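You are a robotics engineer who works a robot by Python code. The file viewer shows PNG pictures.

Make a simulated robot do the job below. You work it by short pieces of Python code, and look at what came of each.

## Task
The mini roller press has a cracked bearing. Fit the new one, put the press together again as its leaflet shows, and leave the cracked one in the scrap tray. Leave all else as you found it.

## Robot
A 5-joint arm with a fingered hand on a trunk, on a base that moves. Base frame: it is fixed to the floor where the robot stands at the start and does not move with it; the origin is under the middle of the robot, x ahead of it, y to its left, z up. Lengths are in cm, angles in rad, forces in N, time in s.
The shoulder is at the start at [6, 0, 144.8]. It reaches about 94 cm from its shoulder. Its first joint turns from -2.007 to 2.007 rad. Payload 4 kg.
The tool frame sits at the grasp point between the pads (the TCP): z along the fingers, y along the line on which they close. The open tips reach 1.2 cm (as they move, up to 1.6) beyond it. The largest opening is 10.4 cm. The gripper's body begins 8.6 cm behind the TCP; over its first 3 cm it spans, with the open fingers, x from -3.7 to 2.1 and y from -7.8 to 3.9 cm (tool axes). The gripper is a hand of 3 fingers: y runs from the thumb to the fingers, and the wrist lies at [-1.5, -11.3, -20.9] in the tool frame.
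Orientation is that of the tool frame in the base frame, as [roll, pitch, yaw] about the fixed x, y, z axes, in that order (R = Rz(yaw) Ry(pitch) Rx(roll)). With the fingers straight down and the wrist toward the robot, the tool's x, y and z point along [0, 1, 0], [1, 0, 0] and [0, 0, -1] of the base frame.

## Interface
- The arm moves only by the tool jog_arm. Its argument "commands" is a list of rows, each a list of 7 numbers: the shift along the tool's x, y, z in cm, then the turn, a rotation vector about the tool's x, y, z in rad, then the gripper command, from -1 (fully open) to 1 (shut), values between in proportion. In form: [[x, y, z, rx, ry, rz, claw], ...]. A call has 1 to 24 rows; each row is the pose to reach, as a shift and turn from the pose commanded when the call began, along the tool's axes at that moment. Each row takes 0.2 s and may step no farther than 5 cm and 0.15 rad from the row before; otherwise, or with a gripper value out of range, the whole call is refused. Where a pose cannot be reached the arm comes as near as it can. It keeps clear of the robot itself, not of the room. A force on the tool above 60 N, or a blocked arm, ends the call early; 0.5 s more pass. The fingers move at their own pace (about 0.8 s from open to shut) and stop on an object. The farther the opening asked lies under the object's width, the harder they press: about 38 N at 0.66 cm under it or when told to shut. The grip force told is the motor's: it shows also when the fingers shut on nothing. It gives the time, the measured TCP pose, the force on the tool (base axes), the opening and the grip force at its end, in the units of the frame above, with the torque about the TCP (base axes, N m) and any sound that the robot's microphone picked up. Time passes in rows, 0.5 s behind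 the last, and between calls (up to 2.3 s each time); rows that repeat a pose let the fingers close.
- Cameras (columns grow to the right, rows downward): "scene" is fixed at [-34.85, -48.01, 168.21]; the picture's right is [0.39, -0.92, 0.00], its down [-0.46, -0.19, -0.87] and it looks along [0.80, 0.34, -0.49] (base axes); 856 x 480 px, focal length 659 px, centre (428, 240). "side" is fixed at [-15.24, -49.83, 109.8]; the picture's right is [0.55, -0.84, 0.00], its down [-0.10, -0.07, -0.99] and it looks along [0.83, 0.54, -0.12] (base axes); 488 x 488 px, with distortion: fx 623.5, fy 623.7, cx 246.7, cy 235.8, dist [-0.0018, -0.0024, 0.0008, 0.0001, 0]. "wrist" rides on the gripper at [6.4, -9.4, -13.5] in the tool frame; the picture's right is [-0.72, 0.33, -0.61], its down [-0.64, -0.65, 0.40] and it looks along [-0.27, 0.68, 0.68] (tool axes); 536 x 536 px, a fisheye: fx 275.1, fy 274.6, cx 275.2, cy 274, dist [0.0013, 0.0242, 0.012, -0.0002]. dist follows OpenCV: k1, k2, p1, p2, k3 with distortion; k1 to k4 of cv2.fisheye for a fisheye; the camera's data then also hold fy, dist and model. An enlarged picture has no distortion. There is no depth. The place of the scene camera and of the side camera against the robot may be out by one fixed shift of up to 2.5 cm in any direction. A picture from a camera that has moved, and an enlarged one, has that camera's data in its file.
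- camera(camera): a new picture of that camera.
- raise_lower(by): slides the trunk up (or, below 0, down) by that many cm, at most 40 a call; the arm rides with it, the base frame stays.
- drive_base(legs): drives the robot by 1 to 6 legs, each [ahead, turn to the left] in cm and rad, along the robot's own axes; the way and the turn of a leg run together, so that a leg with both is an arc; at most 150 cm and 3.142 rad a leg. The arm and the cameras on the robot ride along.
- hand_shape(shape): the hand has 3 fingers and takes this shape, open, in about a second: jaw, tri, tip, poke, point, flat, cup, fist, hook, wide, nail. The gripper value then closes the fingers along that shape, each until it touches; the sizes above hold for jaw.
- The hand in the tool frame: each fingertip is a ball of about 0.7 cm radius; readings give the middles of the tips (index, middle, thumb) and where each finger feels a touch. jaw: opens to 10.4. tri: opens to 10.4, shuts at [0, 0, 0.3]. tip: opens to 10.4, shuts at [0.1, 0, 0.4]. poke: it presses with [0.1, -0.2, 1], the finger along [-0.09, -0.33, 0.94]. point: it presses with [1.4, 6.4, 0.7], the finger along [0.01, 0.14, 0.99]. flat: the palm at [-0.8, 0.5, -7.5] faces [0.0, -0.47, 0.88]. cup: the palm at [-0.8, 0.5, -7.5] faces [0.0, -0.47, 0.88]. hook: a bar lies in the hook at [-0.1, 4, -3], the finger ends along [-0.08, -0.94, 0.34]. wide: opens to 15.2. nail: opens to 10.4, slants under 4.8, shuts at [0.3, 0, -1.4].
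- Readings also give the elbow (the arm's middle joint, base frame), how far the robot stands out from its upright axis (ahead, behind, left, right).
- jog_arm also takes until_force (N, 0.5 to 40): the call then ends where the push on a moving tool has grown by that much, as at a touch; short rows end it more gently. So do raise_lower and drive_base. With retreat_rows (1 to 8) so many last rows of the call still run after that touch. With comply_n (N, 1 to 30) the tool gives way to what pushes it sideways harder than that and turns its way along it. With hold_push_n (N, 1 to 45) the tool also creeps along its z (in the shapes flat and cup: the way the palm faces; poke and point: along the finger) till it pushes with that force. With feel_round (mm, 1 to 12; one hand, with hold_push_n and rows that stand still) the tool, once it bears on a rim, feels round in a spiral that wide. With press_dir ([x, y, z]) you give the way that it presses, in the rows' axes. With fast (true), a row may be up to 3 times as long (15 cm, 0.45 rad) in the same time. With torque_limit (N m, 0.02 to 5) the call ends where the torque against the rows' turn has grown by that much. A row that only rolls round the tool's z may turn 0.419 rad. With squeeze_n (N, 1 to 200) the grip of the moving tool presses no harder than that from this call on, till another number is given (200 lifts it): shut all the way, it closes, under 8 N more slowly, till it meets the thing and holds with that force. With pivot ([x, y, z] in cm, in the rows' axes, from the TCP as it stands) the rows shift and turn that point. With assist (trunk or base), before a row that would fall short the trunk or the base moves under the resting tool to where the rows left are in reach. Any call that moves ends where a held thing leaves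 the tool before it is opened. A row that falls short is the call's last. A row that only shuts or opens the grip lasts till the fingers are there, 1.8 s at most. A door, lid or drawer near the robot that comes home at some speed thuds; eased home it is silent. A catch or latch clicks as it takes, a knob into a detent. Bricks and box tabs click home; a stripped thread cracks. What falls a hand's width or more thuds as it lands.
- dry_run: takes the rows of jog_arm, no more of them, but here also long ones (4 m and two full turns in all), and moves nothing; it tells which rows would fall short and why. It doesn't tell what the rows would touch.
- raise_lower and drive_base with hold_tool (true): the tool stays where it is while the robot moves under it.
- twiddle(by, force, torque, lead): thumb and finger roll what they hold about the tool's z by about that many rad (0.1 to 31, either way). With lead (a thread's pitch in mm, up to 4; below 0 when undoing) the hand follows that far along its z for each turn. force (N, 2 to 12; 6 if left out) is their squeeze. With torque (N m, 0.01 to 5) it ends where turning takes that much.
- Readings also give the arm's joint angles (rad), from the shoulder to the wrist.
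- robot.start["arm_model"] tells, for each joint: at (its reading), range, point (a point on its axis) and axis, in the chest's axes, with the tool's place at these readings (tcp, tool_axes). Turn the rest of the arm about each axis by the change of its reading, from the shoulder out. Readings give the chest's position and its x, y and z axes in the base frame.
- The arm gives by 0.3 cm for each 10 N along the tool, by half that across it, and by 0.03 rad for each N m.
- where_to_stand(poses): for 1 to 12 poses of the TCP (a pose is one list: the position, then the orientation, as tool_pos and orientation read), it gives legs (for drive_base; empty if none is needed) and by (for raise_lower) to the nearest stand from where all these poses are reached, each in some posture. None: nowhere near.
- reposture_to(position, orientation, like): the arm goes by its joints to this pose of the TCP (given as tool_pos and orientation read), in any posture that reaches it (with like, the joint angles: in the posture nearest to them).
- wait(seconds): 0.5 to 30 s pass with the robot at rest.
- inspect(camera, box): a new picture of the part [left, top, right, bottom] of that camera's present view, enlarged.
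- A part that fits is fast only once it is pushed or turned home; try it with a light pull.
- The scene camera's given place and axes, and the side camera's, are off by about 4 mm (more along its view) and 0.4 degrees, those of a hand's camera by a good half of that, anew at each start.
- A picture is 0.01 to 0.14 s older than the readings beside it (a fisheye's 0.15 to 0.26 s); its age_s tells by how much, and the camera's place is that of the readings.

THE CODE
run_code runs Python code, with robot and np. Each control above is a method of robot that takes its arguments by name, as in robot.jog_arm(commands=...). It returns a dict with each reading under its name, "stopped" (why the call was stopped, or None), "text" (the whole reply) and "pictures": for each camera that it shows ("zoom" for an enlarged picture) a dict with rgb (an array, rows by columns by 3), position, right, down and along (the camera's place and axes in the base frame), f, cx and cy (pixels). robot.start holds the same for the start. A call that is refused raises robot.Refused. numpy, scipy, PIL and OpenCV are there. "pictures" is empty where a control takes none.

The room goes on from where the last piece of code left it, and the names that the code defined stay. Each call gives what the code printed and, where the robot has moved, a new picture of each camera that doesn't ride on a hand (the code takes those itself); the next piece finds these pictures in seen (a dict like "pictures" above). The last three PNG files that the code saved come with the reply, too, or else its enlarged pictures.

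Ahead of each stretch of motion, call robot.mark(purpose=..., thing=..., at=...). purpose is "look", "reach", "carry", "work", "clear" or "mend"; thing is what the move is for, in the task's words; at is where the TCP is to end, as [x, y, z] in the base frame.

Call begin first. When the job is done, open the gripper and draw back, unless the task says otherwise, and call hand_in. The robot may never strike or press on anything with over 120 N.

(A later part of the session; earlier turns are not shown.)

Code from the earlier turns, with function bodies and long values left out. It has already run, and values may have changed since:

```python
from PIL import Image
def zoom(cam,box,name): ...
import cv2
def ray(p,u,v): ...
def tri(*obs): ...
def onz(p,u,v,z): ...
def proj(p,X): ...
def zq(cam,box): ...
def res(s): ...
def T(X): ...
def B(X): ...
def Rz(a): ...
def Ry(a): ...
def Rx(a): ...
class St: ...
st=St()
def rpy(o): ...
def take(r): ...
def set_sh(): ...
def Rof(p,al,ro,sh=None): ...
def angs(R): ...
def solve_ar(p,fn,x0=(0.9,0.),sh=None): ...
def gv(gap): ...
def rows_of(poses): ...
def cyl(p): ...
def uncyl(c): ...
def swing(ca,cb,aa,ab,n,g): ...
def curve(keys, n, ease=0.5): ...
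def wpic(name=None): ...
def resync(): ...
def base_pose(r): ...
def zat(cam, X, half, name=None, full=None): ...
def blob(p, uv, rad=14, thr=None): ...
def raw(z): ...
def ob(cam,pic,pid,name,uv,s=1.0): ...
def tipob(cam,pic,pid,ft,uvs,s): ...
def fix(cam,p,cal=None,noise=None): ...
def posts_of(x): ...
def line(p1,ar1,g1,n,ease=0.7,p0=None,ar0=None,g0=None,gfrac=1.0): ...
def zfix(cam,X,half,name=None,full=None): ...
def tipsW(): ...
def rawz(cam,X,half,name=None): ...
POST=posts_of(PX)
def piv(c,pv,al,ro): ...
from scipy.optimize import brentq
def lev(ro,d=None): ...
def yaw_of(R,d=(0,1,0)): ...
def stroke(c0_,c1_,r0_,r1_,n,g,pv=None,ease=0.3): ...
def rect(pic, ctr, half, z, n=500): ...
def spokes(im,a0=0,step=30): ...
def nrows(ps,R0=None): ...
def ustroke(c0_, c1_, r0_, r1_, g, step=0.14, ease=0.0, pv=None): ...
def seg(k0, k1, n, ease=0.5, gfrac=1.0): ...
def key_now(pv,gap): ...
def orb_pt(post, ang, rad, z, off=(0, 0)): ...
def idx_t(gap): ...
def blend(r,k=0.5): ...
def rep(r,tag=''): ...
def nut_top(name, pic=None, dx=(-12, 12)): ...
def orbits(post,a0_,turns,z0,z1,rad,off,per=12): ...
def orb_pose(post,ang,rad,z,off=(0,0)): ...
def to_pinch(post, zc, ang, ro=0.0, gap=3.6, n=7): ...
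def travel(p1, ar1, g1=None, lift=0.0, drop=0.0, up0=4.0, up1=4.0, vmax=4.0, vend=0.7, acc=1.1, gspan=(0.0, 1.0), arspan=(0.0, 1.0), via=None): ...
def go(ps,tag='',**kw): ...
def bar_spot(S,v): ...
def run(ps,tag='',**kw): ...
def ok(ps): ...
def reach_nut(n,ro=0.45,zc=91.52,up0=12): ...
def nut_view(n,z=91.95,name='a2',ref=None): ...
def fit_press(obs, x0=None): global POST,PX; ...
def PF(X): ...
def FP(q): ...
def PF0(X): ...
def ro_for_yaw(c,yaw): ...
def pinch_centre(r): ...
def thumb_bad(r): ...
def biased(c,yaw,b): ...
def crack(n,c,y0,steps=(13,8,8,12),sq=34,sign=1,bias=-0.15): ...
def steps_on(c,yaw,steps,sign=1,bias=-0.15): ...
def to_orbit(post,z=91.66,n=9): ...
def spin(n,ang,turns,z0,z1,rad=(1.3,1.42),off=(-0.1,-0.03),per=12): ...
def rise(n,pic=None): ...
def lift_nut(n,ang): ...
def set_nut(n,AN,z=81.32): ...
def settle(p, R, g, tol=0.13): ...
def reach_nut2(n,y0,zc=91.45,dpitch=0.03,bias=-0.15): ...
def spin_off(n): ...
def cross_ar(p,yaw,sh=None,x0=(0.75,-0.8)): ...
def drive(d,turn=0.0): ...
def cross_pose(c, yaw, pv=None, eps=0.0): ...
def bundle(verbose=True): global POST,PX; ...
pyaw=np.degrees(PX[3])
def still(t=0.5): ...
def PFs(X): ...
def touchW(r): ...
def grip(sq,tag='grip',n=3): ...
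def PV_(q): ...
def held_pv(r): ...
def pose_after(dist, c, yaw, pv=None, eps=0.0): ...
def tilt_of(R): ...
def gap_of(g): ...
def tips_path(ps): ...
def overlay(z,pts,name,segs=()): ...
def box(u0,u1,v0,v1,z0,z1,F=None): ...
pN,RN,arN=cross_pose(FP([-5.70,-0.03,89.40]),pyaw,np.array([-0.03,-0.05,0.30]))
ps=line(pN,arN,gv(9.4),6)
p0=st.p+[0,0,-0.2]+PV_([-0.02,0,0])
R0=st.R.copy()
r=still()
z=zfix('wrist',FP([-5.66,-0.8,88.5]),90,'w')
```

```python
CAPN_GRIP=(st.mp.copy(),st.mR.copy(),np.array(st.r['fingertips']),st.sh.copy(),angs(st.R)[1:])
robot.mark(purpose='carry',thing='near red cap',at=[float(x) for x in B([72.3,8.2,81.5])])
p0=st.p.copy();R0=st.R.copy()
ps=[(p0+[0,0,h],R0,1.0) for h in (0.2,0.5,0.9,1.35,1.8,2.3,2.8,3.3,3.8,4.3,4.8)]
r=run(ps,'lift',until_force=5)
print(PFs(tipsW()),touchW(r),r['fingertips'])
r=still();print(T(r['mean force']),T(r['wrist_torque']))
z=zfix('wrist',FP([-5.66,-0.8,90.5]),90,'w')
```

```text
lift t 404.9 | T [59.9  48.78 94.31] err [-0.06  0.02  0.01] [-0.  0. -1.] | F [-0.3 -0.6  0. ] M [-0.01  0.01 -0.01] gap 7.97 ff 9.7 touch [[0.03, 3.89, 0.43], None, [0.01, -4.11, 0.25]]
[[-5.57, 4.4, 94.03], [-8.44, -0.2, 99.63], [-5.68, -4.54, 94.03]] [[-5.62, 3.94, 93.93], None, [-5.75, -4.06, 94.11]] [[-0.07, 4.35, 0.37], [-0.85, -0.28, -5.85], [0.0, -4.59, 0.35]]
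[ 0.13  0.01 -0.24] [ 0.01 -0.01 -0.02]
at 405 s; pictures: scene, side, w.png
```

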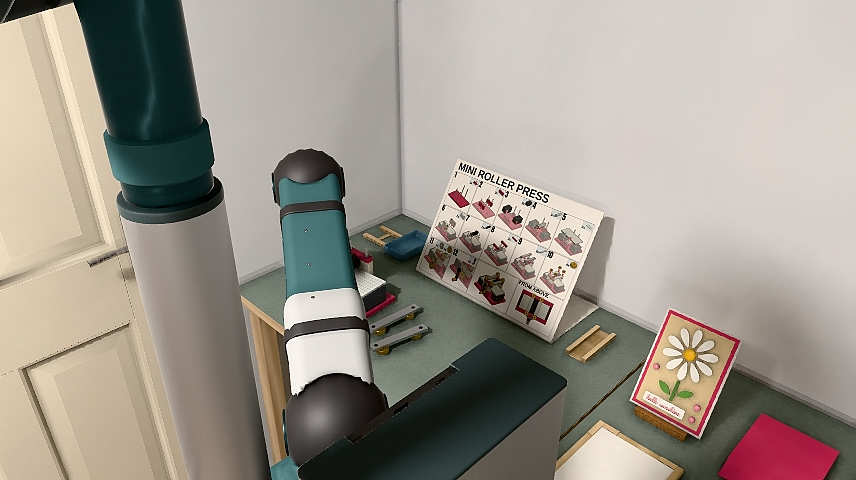

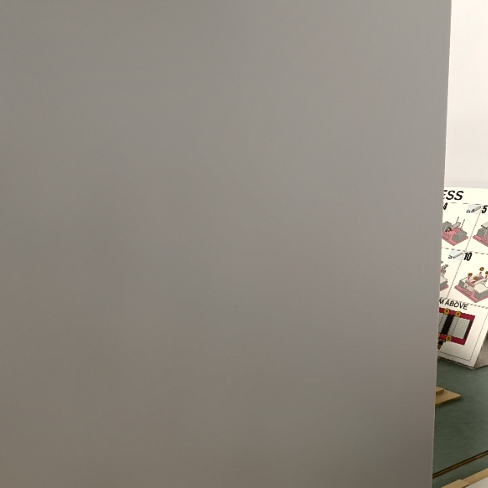

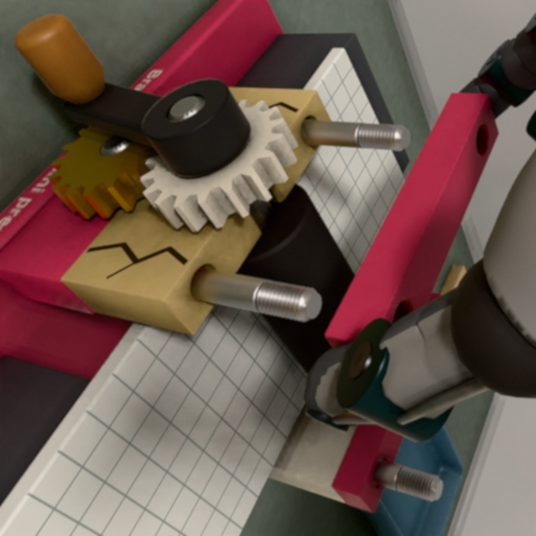

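```python
pv=held_pv(st.r);tl=tilt_of(st.mR);print(pv,tl)
def yaw_for_tilt(c,tl,pv,lo=-60,hi=20):
    return brentq(lambda y:tilt_of(cross_pose(c,y,pv)[1])-tl,lo,hi)
cA=B([72.3,8.2,84.5])
yA=yaw_for_tilt(cA,tl,pv,-60,-15);print(yA)
p1,R1,ar1=cross_pose(cA,yA,pv)
ps=travel(p1,ar1,1.0,lift=0.0,drop=0.5,up0=2.0,up1=9.0,vmax=4.0,vend=0.6,acc=0.9)
print(len(ps),[T(x[0]).round(1).tolist() for x in ps],[round(tilt_of(x[1]),1) for x in ps])
if ok(ps):
    r=go(ps,'carry')
    r=still();print(T(tipsW()).round(2),r['touch'])
    p=fix('wrist',wpic('w'))
    Image.fromarray(rect(p,B([68,4,80.5]),12,80.5,720)).save('rect.png')
```

```text
[-0.04 -0.12  0.36] 34.148574015136234
-29.424418595546282
16 [[60.2, 48.0, 94.7], [60.7, 46.3, 94.9], [61.4, 43.9, 95.0], [62.4, 40.7, 95.0], [63.5, 37.1, 94.8], [64.6, 33.5, 94.5], [65.7, 29.9, 94.1], [66.7, 26.3, 93.6], [67.8, 22.8, 92.9], [68.9, 19.2, 92.2], [69.9, 15.8, 91.1], [70.9, 12.5, 89.8], [71.6, 10.1, 88.3], [72.0, 8.8, 86.7], [72.2, 8.4, 85.4], [72.2, 8.4, 84.8]] [np.float64(34.2), np.float64(34.2), np.float64(34.2), np.float64(34.2), np.float64(34.2), np.float64(34.2), np.float64(34.2), np.float64(34.2), np.float64(34.1), np.float64(34.1), np.float64(34.1), np.float64(34.1), np.float64(34.1), np.float64(34.1), np.float64(34.1), np.float64(34.1)]
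carry t 409.2 | T [72.46  8.65 84.54] err [ 0.3   0.24 -0.24] [-2. -2. -1.] | F [-0.3 -1.   0. ] M [0.02 0.01 0.  ] gap 7.61 ff 9.1 touch [[-0.02, 3.88, 0.46], None, [0.05, -4.07, 0.28]]
[[74.82 12.32 84.29]
 [70.05  9.7  89.87]
 [70.25  4.67 84.27]] [[0.0, 3.92, 0.4], None, [0.11, -4.16, 0.27]]
at 410 s; pictures: scene, side, w.png, rect.png
```

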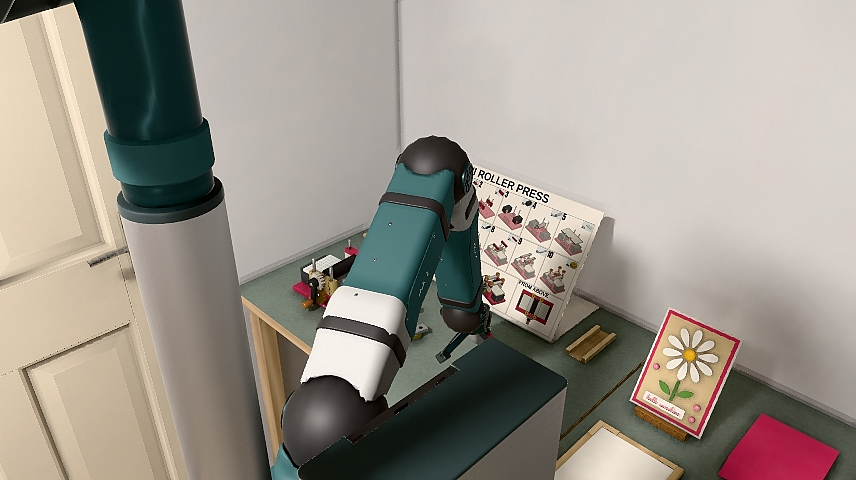

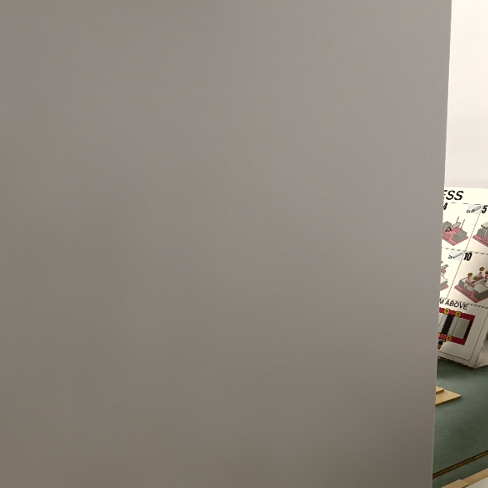

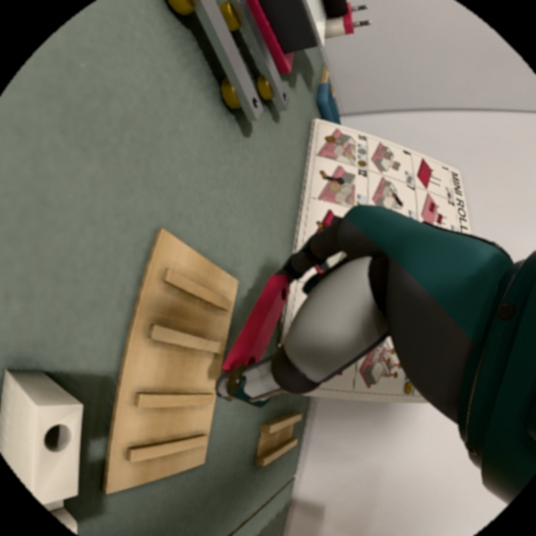

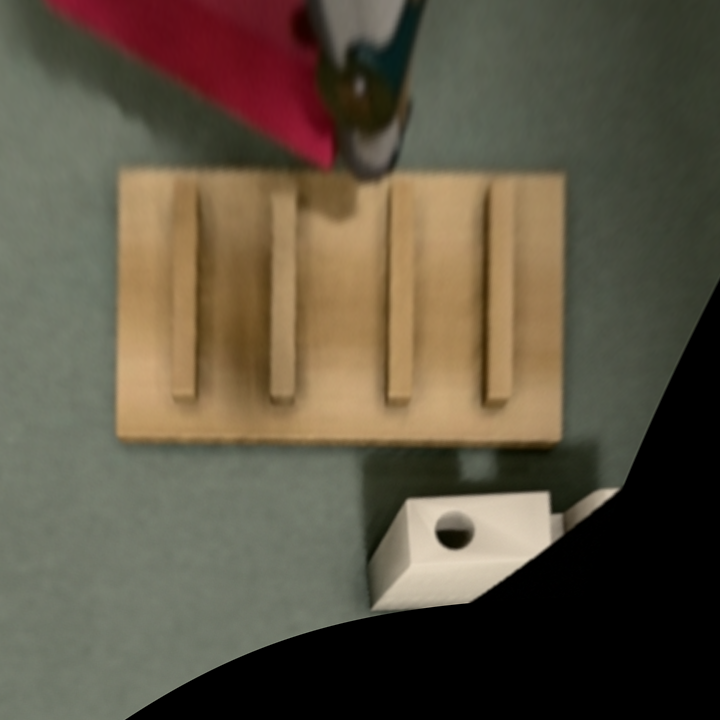

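```python
pv=held_pv(st.r)
p1,R1,ar1=cross_pose(B([72.2,8.15,81.9]),yA,pv)
ps=line(p1,ar1,1.0,4,ease=0.4)
ps+=[(p1+[0,0,-h],R1,1.0) for h in (0.25,0.45,0.62,0.78,0.92,1.06,1.2)]
r=run(ps,'set',until_force=1.8)
print(T(tipsW()).round(2),r['touch'])
r=still();print(T(r['mean force']),T(r['wrist_torque']))
z=zfix('wrist',B([72.2,8.15,80.8]),75,'w')
```

```text
set t 411.9 | T [72.24  8.33 81.73] err [0. 0. 0.] [0. 0. 0.] | F [0.1 0.1 1. ] M [0.01 0.   0.01] gap 7.74 ff 9.0 touch [[-0.02, 3.86, 0.45], None, [0.03, -4.12, 0.3]]
    stopped in row 8: the force on the tool changed by as much as was asked; the commanded pose now lies on the row's line, as far along as the tool got
[[74.61 11.99 81.46]
 [69.83  9.38 87.03]
 [70.05  4.29 81.5 ]] [[-0.02, 3.86, 0.45], None, [0.03, -4.12, 0.3]]
[0.04 0.18 0.11] [ 0.03  0.06 -0.03]
at 412 s; pictures: scene, side, w.png
```

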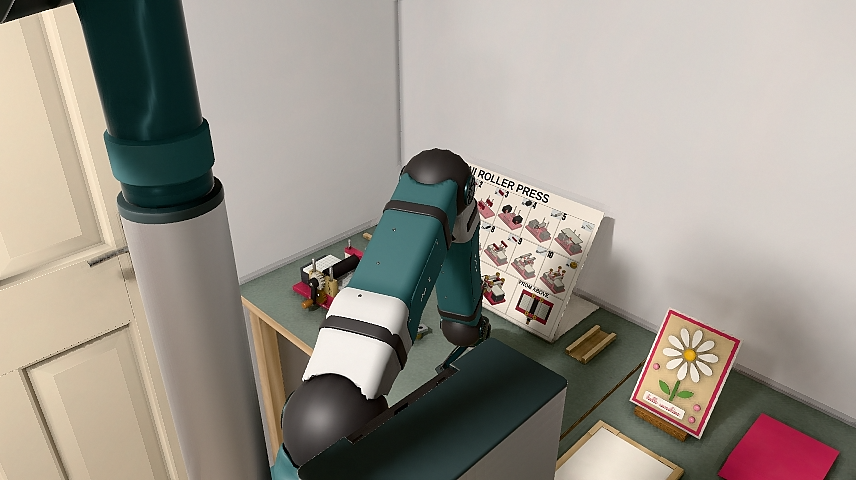

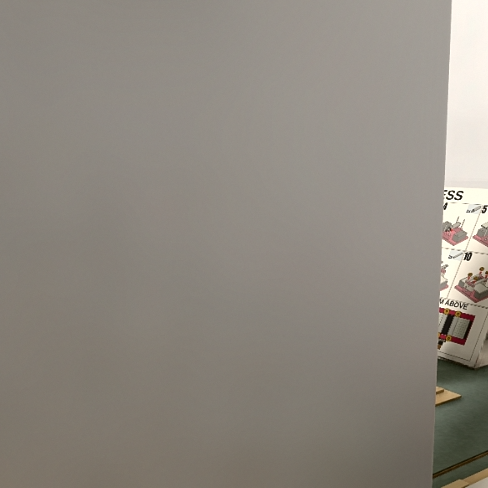

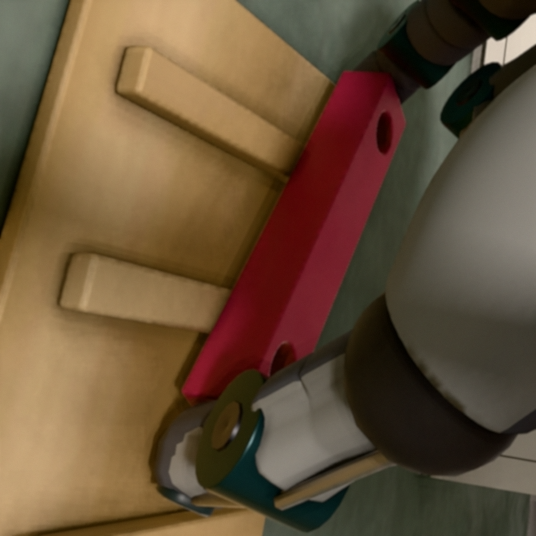

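```python
def crop(p,c,h,name,k=None):
    k=k or int(536/(2*h));u,v=map(int,c)
    im=Image.fromarray(p['rgb'][v-h:v+h,u-h:u+h]).resize((2*h*k,2*h*k),Image.BICUBIC);im.save(name+'.png');print(name,'origin',u-h,v-h,'scale',k)
p_hover=p
crop(p_hover,(165,305),45,'c1',7)
z2=zfix('wrist',B([66.9,8.15,80.6]),50,'c2')
```

```text
c1 origin 120 260 scale 7
at 412 s; pictures: c1.png, c2.png
```

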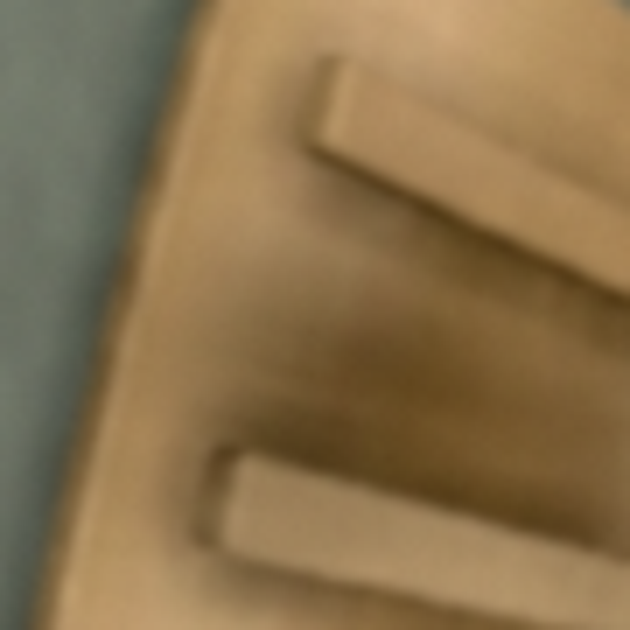

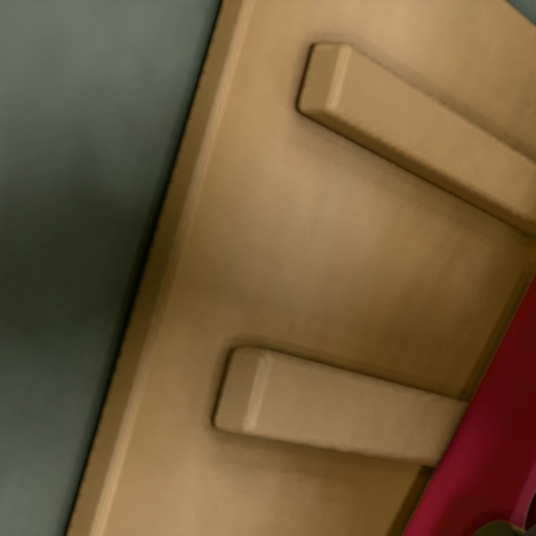

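```python
f=lambda a,b:(120+(a+0.5)/7-0.5,260+(b+0.5)/7-0.5)
for a,b in [((351,64),(349,46)),((324,148),(328,110)),((246,455),(269,351)),((222,548),(248,433))]:
    X,e=tri((p_hover,*f(*a)),(z2,*b));print(T(X).round(2),e)
# cap's near lower edge, assuming its plane
pc=pinch_centre(st.r);n=B([np.cos(np.radians(yA)),np.sin(np.radians(yA)),0])
for uv in [(470,402),(437,467),(536,272)]:
    o,d=ray(z2,*uv);t=((pc-0.84*n-0.05*n-o)@n)/(d@n);print(T(o+t*d).round(2))
```

```text
[66.59 10.11 80.88] [0.016, 0.016]
[66.64  9.42 80.78] [0.016, 0.016]
[66.47  6.94 80.94] [0.011, 0.011]
[66.36  6.19 81.03] [0.03, 0.03]
[70.62  6.91 80.8 ]
[70.16  6.1  80.8 ]
[71.66  8.75 80.79]
at 412 s; pictures: none, as the robot has not moved
```

```python
CAPN_SET=(st.mp.copy(),st.mR.copy(),np.array(st.r['fingertips']),st.sh.copy(),angs(st.R)[1:])
robot.mark(purpose='clear',thing='near red cap',at=[float(x) for x in st.p+[0,0,2]])
r=run([(st.p.copy(),st.R.copy(),gv(9.3))],'open')
print(T(tipsW()).round(2),r.get('touch'))
PVW=np.array([0.0,-0.07,0.40])
cF=FP([5.62,-0.02,89.27])
pF,RF,arF=cross_pose(cF,pyaw,PVW)
p1,R1,ar1=cross_pose(cF+[0,0,4.6],pyaw,PVW)
ps=travel(p1,ar1,gv(9.5),lift=2.0,drop=0.0,up0=14.0,up1=5.0,vmax=4.2,vend=0.8)
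for x in tips_path(ps): print(x)
robot.mark(purpose='reach',thing='far red cap',at=[float(x) for x in pF])
if ok(ps):
    r=go(ps,'to cap')
    r=still();print(PFs(tipsW()),r['fingertips'])
    z=zfix('wrist',FP([2,0,89]),110,'w')
    overlay(z,list(POST.values()),'o',box(4.82,6.5,-4.03,4.03,88.52,89.73))
```

```text
open t 413.7 | T [72.2   8.51 81.77] err [-0.04  0.18  0.04] [0. 0. 0.] | F [0.3 1.1 0.4] M [-0.05  0.02 -0.04] gap 9.47 ff 0.1 touch [None, None, [0.09, -5.81, 1.0]]
[[74.96 13.08 81.46]
 [70.28  9.15 86.22]
 [69.86  3.81 81.48]] [None, None, [0.09, -5.81, 1.0]]
[[7.0, -36.6, 82.2], [1.2, -45.6, 82.2]]
[[7.0, -36.6, 83.1], [1.2, -45.6, 83.1]]
[[7.0, -36.4, 84.8], [1.2, -45.5, 84.8]]
[[7.0, -35.3, 87.4], [1.3, -44.5, 87.4]]
[[6.9, -32.6, 90.0], [1.6, -42.0, 90.1]]
[[6.7, -29.0, 92.1], [2.1, -38.7, 92.1]]
[[6.5, -25.1, 93.6], [2.5, -35.1, 93.6]]
[[6.4, -21.0, 94.7], [3.0, -31.3, 94.7]]
[[6.2, -16.9, 95.6], [3.4, -27.4, 95.5]]
[[6.0, -12.8, 96.1], [3.9, -23.5, 96.1]]
[[5.9, -8.7, 96.5], [4.3, -19.5, 96.4]]
[[5.8, -4.6, 96.5], [4.7, -15.5, 96.5]]
[[5.7, -0.6, 96.3], [5.1, -11.5, 96.3]]
[[5.6, 2.7, 95.8], [5.4, -8.2, 95.8]]
[[5.6, 4.9, 94.9], [5.5, -6.1, 94.9]]
[[5.6, 5.5, 93.9], [5.6, -5.4, 93.9]]
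to cap t 417.3 | T [71.06 49.47 94.2 ] err [-0.01 -0.01  0.04] [ 0.  0. -2.] | F [-0.1 -0.  -0.3] M [-0.    0.01  0.02] gap 9.55 ff 0.1 touch None
[[5.5, 5.38, 93.98], [2.67, -0.39, 98.29], [5.51, -5.53, 93.99]] [[0.04, 5.34, 0.34], [-0.91, -0.43, -4.74], [0.0, -5.57, 0.33]]
at 418 s; pictures: scene, side, w.png, o.png
```

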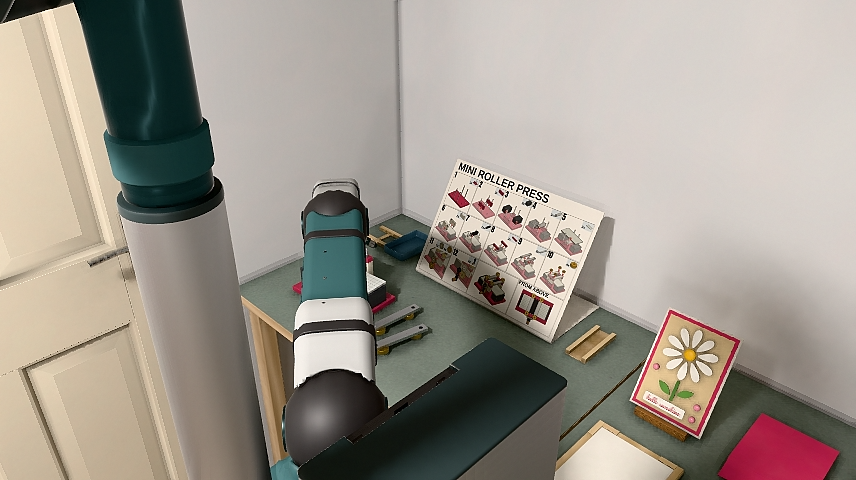

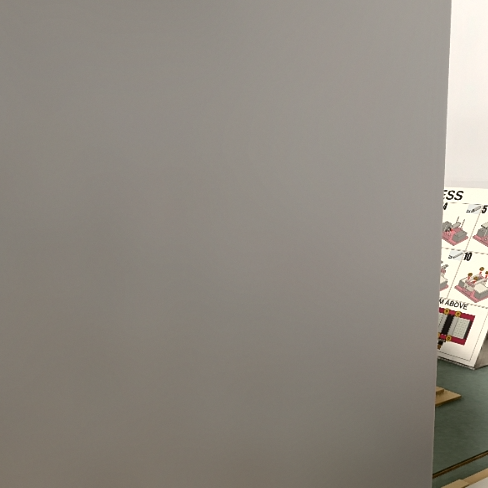

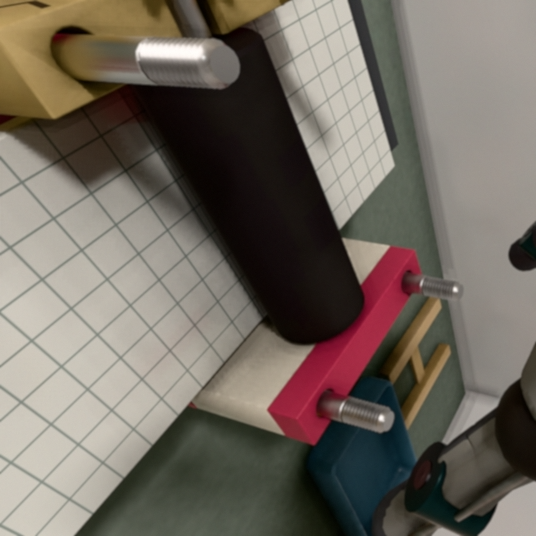

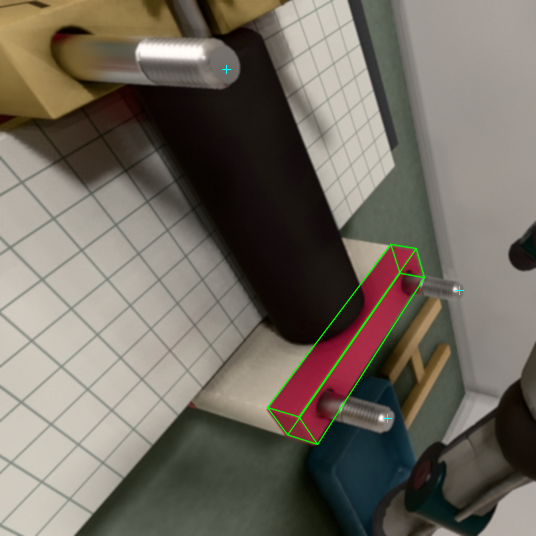

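```python
pF,RF,arF=cross_pose(FP([5.62,0.0,89.22]),pyaw,np.array([0.02,-0.09,0.43]))
ps=line(pF,arF,gv(9.2),6)
r=run(ps,'down',until_force=4)
print(PFs(tipsW()),touchW(r))
pc=PF(pinch_centre(r))
if not r['stopped'] and abs(pc[2]-89.3)<0.17 and abs(pc[0]-5.58)<0.25:
    r=grip(9)
    print(PFs(tipsW()),touchW(r),r['fingertips'])
```

```text
down t 420.2 | T [70.99 49.54 89.61] err [-0.08  0.02  0.07] [ 2. -0. -2.] | F [ 0.7 -0.4  0.4] M [ 0.01 -0.03 -0.02] gap 9.45 ff 0.1 touch None
[[5.58, 5.09, 89.3], [2.62, -0.37, 93.7], [5.57, -4.97, 89.32]] []
grip t 421.8 | T [71.04 49.42 89.55] err [ 0.01 -0.11 -0.03] [ 1. -1. -1.] | F [ 0.1 -0.5 -0.1] M [-0.04  0.02  0.02] gap 7.92 ff 9.2 touch [[0.03, 3.99, 0.42], None, [0.02, -3.99, 0.38]]
[[5.72, 4.45, 89.25], [2.37, -0.38, 93.85], [5.52, -4.59, 89.27]] [[5.58, 3.98, 89.23], None, [5.55, -4.0, 89.25]] [[-0.08, 4.46, 0.51], [-0.85, -0.37, -5.14], [0.03, -4.58, 0.35]]
at 422 s; pictures: scene, side
```

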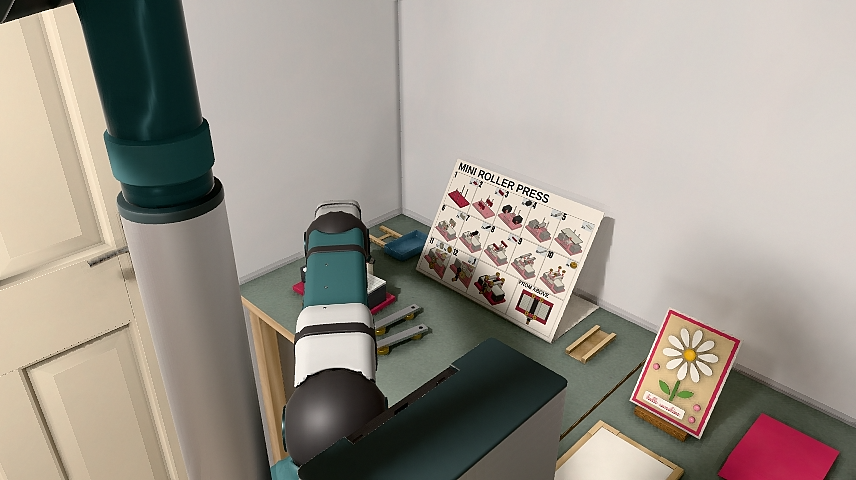

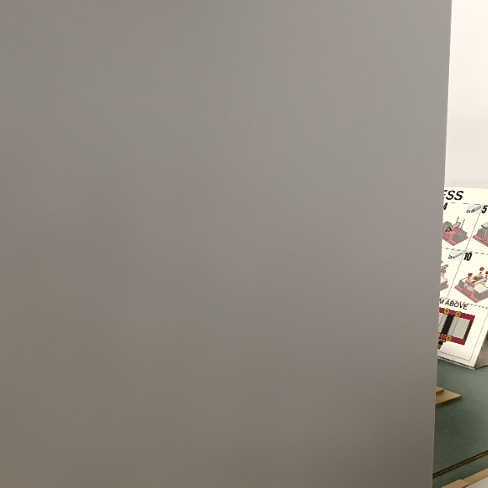

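```python
CAPF_GRIP=(st.mp.copy(),st.mR.copy(),np.array(st.r['fingertips']),st.sh.copy(),angs(st.R)[1:])
robot.mark(purpose='carry',thing='far red cap',at=[float(x) for x in B([68.6,8.6,81.8])])
p0=st.p.copy();R0=st.R.copy()
ps=[(p0+[0,0,h],R0,1.0) for h in (0.2,0.5,0.9,1.35,1.8,2.3,2.8,3.3,3.8,4.3,4.8)]
r=run(ps,'lift',until_force=5)
print(PFs(tipsW()),touchW(r),r['fingertips'])
if not r['stopped'] and r['finger_gap']>7:
    pv=held_pv(st.r);tl=tilt_of(st.mR)
    cB=B([68.55,8.45,84.0]);yB=yaw_for_tilt(cB,tl,pv,-50,-5);print(yB)
    p1,R1,ar1=cross_pose(cB,yB,pv)
    ps=travel(p1,ar1,1.0,lift=0.0,drop=1.0,up0=2.0,up1=9.0,vmax=4.0,vend=0.6,acc=0.9)
    if ok(ps):
        r=go(ps,'carry')
        r=still();print(T(tipsW()).round(2),r['touch'])
        z=zfix('wrist',B([69,8.15,81.8]),100,'w')
```

```text
lift t 424.6 | T [70.94 49.49 94.47] err [-0.1   0.01  0.11] [ 1. -1. -0.] | F [-0.2  0.3 -0.9] M [ 0.01 -0.01 -0.01] gap 7.99 ff 9.0 touch [[-0.02, 3.95, 0.48], None, [0.05, -3.95, 0.3]]
[[5.63, 4.53, 94.17], [1.8, -0.23, 99.38], [5.42, -4.51, 94.19]] [[5.56, 4.02, 94.14], None, [5.37, -3.88, 94.21]] [[-0.08, 4.46, 0.51], [-0.93, -0.29, -5.9], [0.03, -4.58, 0.35]]
-21.250669003079057
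carry t 428.1 | T [68.42  8.81 84.19] err [ 0.14  0.19 -0.1 ] [-4.  1. -5.] | F [ 0.1 -0.7 -0.7] M [ 0.02 -0.    0.  ] gap 7.54 ff 9.0 touch [[0.03, 4.03, 0.39], None, [0.11, -4.07, 0.31]]
[[70.33 12.91 83.96]
 [65.14  9.8  89.11]
 [66.92  4.58 83.95]] [[-0.02, 3.96, 0.36], None, [0.06, -3.99, 0.27]]
at 429 s; pictures: scene, side, w.png
```

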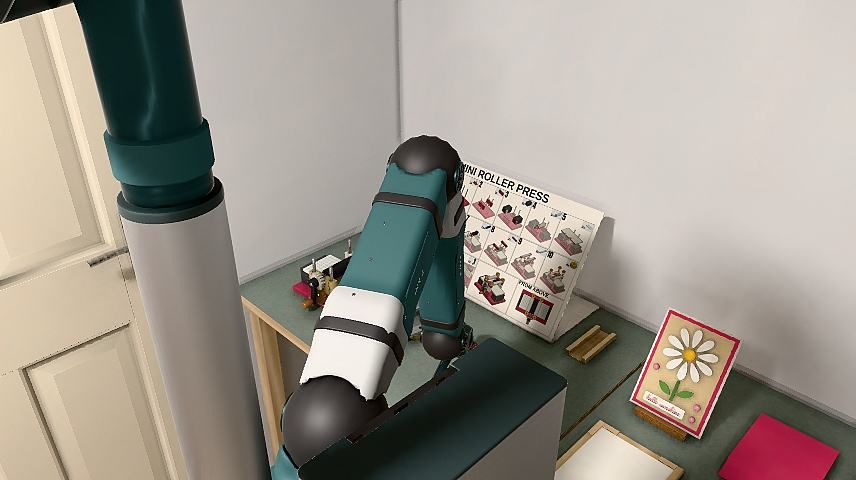

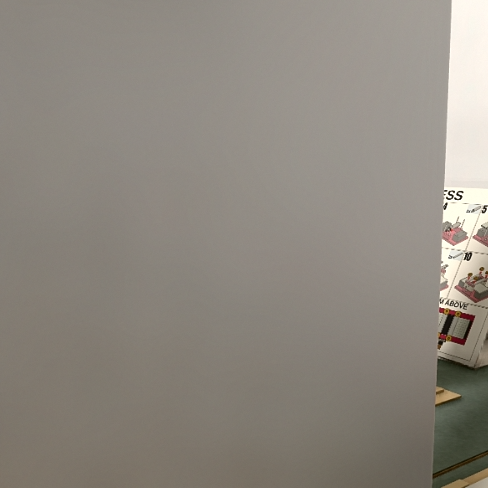

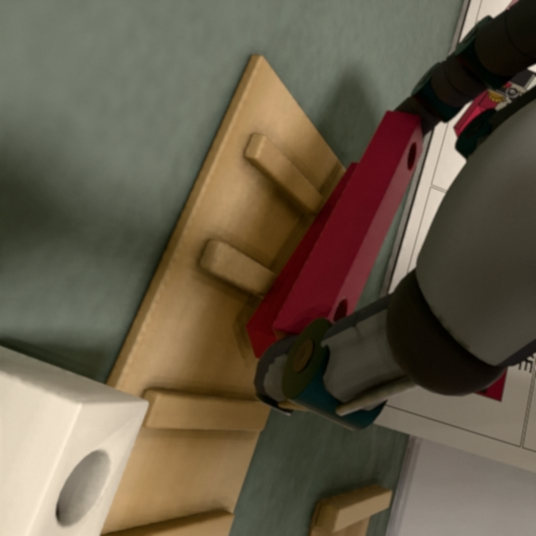

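```python
pv=held_pv(st.r)
p1,R1,ar1=cross_pose(B([68.5,8.5,82.0]),yB,pv)
ps=line(p1,ar1,1.0,3,ease=0.4)
ps+=[(p1+[0,0,-h],R1,1.0) for h in (0.2,0.36,0.5,0.62,0.74,0.86)]
r=run(ps,'set',until_force=1.8)
print(T(tipsW()).round(2),r['touch'])
r=still();print(T(r['mean force']),T(r['wrist_torque']))
z=zfix('wrist',B([68.5,8.15,80.8]),75,'w')
```

```text
set t 431.0 | T [68.33  8.66 81.76] err [0. 0. 0.] [0. 0. 0.] | F [-0.6  0.7  1.7] M [-0.   -0.02  0.02] gap 7.54 ff 8.9 touch [[0.0, 4.03, 0.43], None, [-0.01, -4.01, 0.26]]
    stopped in row 8: the force on the tool changed by as much as was asked; the commanded pose now lies on the row's line, as far along as the tool got
[[70.26 12.65 81.4 ]
 [65.05  9.64 86.66]
 [66.84  4.32 81.62]] [[0.0, 4.03, 0.43], None, [-0.01, -4.01, 0.26]]
[0.03 0.2  1.01] [ 0.01 -0.02  0.03]
at 431 s; pictures: scene, side, w.png
```

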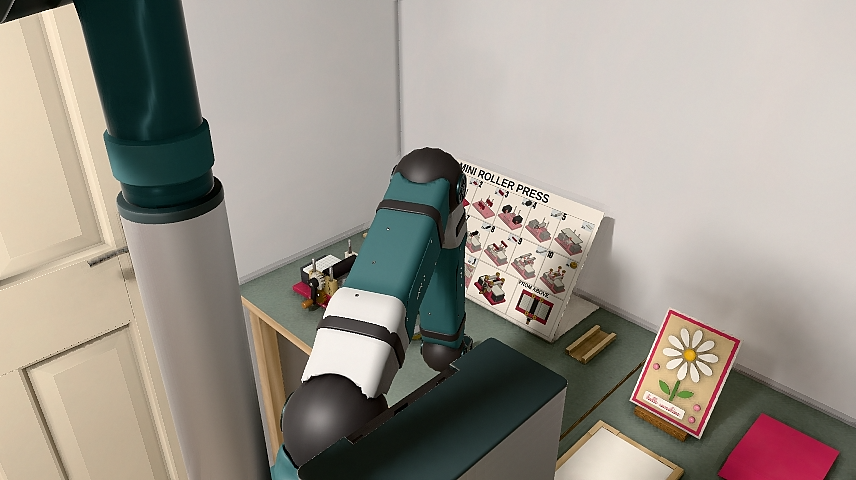

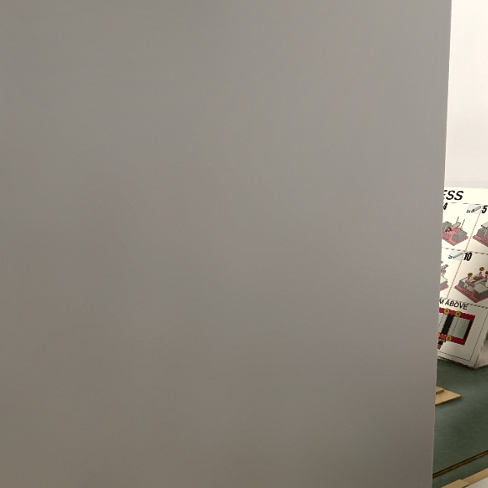

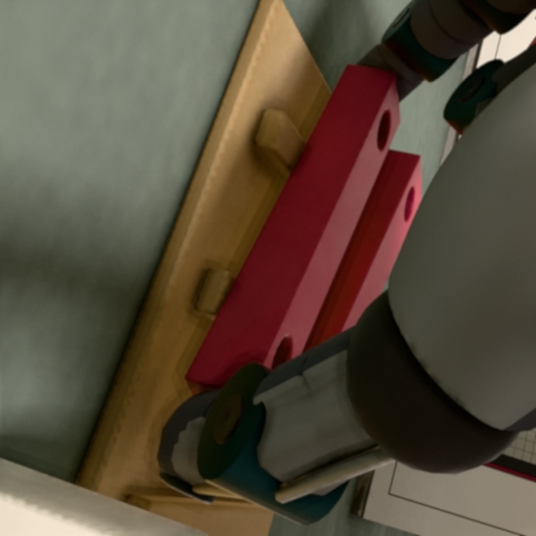

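```python
CAPF_SET=(st.mp.copy(),st.mR.copy(),np.array(st.r['fingertips']),st.sh.copy(),angs(st.R)[1:])
PVJ=np.array([0.0,0.0,0.33])
W=np.array([-1.5,-11.3,-20.9])
def wd(p,R): return np.linalg.norm(p+R@W-st.sh)
pG,RG,arG=cross_pose(FP([-0.3,0,87.95]),pyaw,PVJ);tl=tilt_of(RG);print(arG,tl,wd(pG,RG),wd(pF,RF))
for v in (7.0,-7.5):
    c=FP([-0.3,v,87.95]);y=yaw_for_tilt(c,tl,PVJ,-10,15);p1,R1,ar1=cross_pose(c,y,PVJ);print(v,y,wd(p1,R1),ar1)
    print(robot.dry_run(commands=rows_of([(st.p+[0,0,12],st.R,0.),(p1+[0,0,6],R1,0.),(p1,R1,0.)]))['text'])
print(st.r['text'])
```

```text
[ 0.67 -0.93] 38.61740546012178 64.86562431036016 67.71338420989544
7.0 6.531253644986506 70.17271106905562 [ 0.67 -0.93]
would fall short: row 2 (row 2: the arm can't take that pose from this posture; short by 35.8 cm and 0.367 rad; another posture of the arm reaches the last pose; with assist the robot looks for a place from which the rows are in reach)
fingertips at the last pose, as now bent (base frame): [[81.9, 32.3, 88.1], [77.6, 28.5, 93.5], [79.6, 23.6, 88.1]]
-7.5 -0.1424941927097086 59.487329998357545 [ 0.67 -0.93]
every row is in reach
fingertips at the last pose, as now bent (base frame): [[78.0, 18.3, 88.0], [73.3, 15.1, 93.5], [74.6, 9.9, 88.1]]
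clock: 431.5
tool_pos: [66.67, -17.24, 81.89]
orientation: [-3.137, 0.764, 2.393]
contact_force: [0.4, 0.5, 1.1]
mean force: [0.1, 0.18, 1.01]
wrist_torque: [0.0, -0.02, 0.03]
finger_gap: 7.53
finger_force: 9.0
shape: tip
fingertips: [[0.0, 4.42, 0.49], [-0.93, -0.29, -5.9], [-0.04, -4.58, 0.24]]
touch: [[0.08, 4.0, 0.44], -, [0.03, -4.05, 0.27]]
joint angles: [1.114, 1.014, 0.0, 1.997, 0.0, -0.824, -1.014]
elbow: [41.03, -16.89, 132.36]
trunk travel left (down, up): [-69.2, 29.8]
robot x, y, heading: [8.16, -24.93, 1.189]
stands out: [35.4, 28.6, 32.6, 54.7]
chest position: [7.89, -24.79, 117.96]
chest axes: [[0.3739, 0.9275, 0.0], [-0.9275, 0.3739, 0.0], [0.0, 0.0, 1.0]]
at 431 s; pictures: scene, side
```

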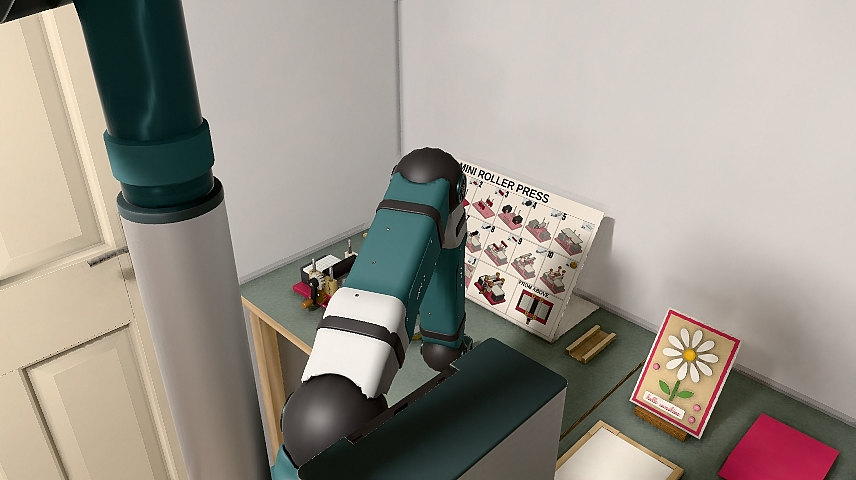

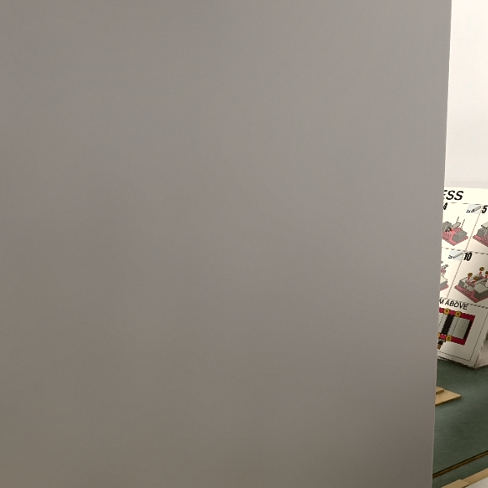

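```python
robot.mark(purpose='clear',thing='far red cap',at=[float(x) for x in st.p+[0,0,2]])
r=run([(st.p.copy()+[0,0,0.03],st.R.copy(),gv(9.1))],'open')
print(T(tipsW()).round(2),r.get('touch'))
cR=FP([0.5,0,87.85])
pG,RG,arG=cross_pose(cR,pyaw,PVJ)
p1,R1,ar1=cross_pose(cR+[0,0,7.2]+PV_([-0.3,0,0]),pyaw,PVJ)
ps=travel(p1,ar1,gv(9.1),lift=2.0,drop=0.0,up0=15.0,up1=4.0,vmax=4.2,vend=0.8)
for x in tips_path(ps): print(x)
robot.mark(purpose='reach',thing='top roller',at=[float(x) for x in pG])
if ok(ps):
    r=go(ps,'to roller')
    r=robot.hand_shape(shape='jaw');take(r);st.g=-1.0;rep(r,'jaw')
    r=still();print(PFs(tipsW()),r['fingertips'])
    pw=fix('wrist',wpic('w'))
    z=zfix('wrist',FP([-7,-1,86.5]),110,'w2')
    overlay(z,list(POST.values()),'o',box(-6.5,-4.82,-4.03,4.03,84.72,88.52)+box(-7.5,7.5,-7.5,7.5,79.8,81.33))
```

```text
open t 433.3 | T [68.39  8.51 81.89] err [ 0.06 -0.14  0.06] [-2. -2. -1.] | F [-0.2  0.7 -0.2] M [-0.01 -0.01  0.01] gap 9.02 ff 0.0 touch None
[[70.53 13.21 81.63]
 [65.81  9.29 85.99]
 [66.56  3.48 81.67]] None
[[2.5, -35.9, 82.4], [-1.9, -45.5, 82.4]]
[[2.5, -35.9, 83.2], [-1.9, -45.5, 83.3]]
[[2.5, -35.8, 84.9], [-1.9, -45.4, 85.0]]
[[2.5, -34.8, 87.5], [-1.8, -44.5, 87.5]]
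[[2.3, -32.3, 90.3], [-1.6, -42.2, 90.3]]
[[2.0, -28.9, 92.5], [-1.4, -38.9, 92.5]]
[[1.8, -25.1, 94.1], [-1.2, -35.2, 94.1]]
[[1.5, -21.2, 95.3], [-1.0, -31.4, 95.3]]
[[1.3, -17.2, 96.1], [-0.8, -27.5, 96.1]]
[[1.1, -13.1, 96.7], [-0.6, -23.6, 96.7]]
[[0.9, -9.1, 97.1], [-0.4, -19.6, 97.1]]
[[0.7, -5.0, 97.2], [-0.2, -15.6, 97.2]]
[[0.5, -1.0, 97.0], [-0.0, -11.6, 97.0]]
[[0.3, 2.3, 96.6], [0.1, -8.3, 96.6]]
[[0.2, 4.5, 95.9], [0.2, -6.1, 95.9]]
[[0.2, 5.3, 95.0], [0.2, -5.3, 95.0]]
to roller t 437.0 | T [65.37 48.81 95.41] err [-0.37 -0.29  0.1 ] [-3. -3.  0.] | F [-0.1  0.6 -0.1] M [ 0.01 -0.02 -0.02] gap 9.02 ff 0.0 touch None
jaw t 437.9 | T [65.34 48.81 95.41] err [-0.21 -0.14  0.05] [ 0. -1.  0.] | F [-0.2 -1.1 -0.5] M [-0.01 -0.    0.01] gap 9.27 ff 0.1 touch None
[[-0.72, 5.57, 94.77], [0.69, 5.66, 95.78], [-0.25, -6.19, 95.29]] [[0.63, 5.83, 0.3], [-1.1, 5.92, 0.41], [-0.05, -5.93, 0.21]]
at 439 s; pictures: scene, side, w.png, w2.png, o.png
```

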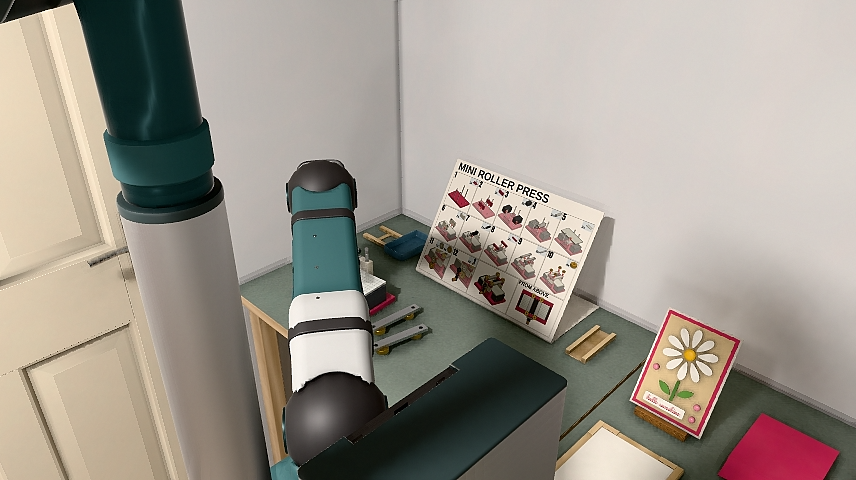

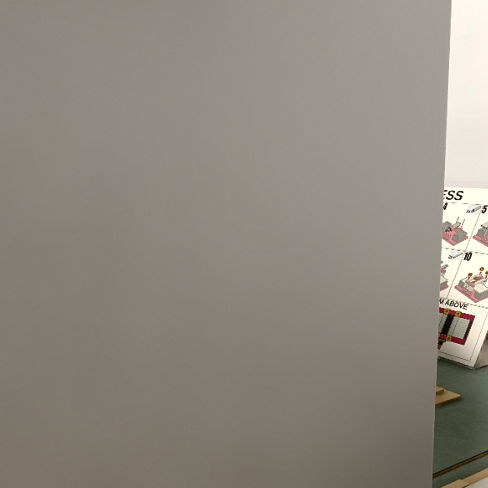

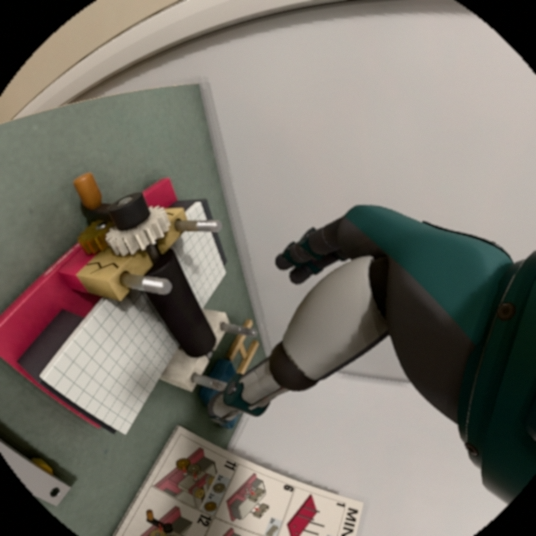

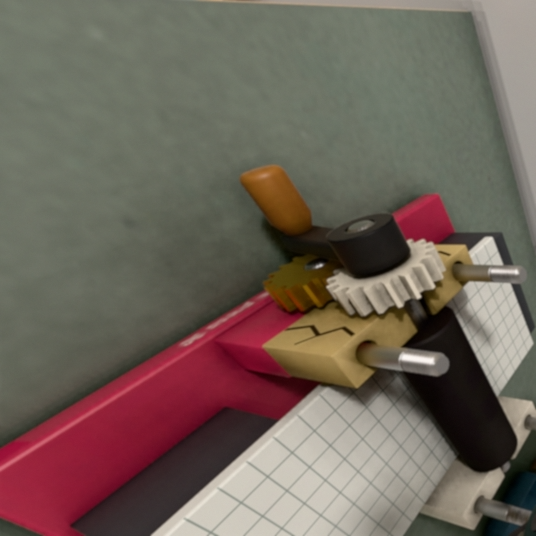

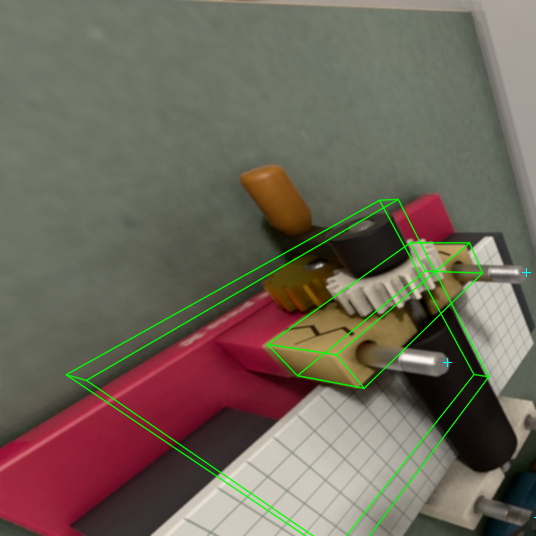

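```python
def rectP(pic,ctr,half,z,n=600):
    g=np.linspace(half,-half,n);Uu,Vv=np.meshgrid(ctr[0]+g,ctr[1]+g,indexing='ij')
    X=np.array([FP([0,0,z])])+np.outer(Uu.ravel(),PV_([1,0,0]))+np.outer(Vv.ravel(),PV_([0,1,0]))
    q=proj(pic,X).astype(np.float32).reshape(n,n,2)
    im=cv2.remap(pic['rgb'],q[...,0],q[...,1],cv2.INTER_CUBIC)
    s=n/(2*half)
    for k in range(-int(half)-int(abs(ctr[0]))-int(abs(ctr[1])),int(half)+int(abs(ctr[0]))+int(abs(ctr[1]))+1):
        if k%2==0:
            y=int(round((ctr[0]+half-k)*s));x=int(round((ctr[1]+half-k)*s))
            cv2.line(im,(0,y),(8,y),(0,255,0),1);cv2.putText(im,str(k),(10,y+4),0,0.35,(0,255,0))
            cv2.line(im,(x,0),(x,8),(0,255,0),1);cv2.putText(im,str(k),(x-6,20),0,0.35,(0,255,0))
    return im
Image.fromarray(rectP(pw,(-1,0),14,86.13,700)).save('r1.png')
Image.fromarray(rectP(pw,(-1,0),14,81.33,700)).save('r2.png')
zz=zfix('wrist',FP([-9,-1,84.5]),50,'w2')
```

```text
at 441 s; pictures: r1.png, r2.png, w2.png
```

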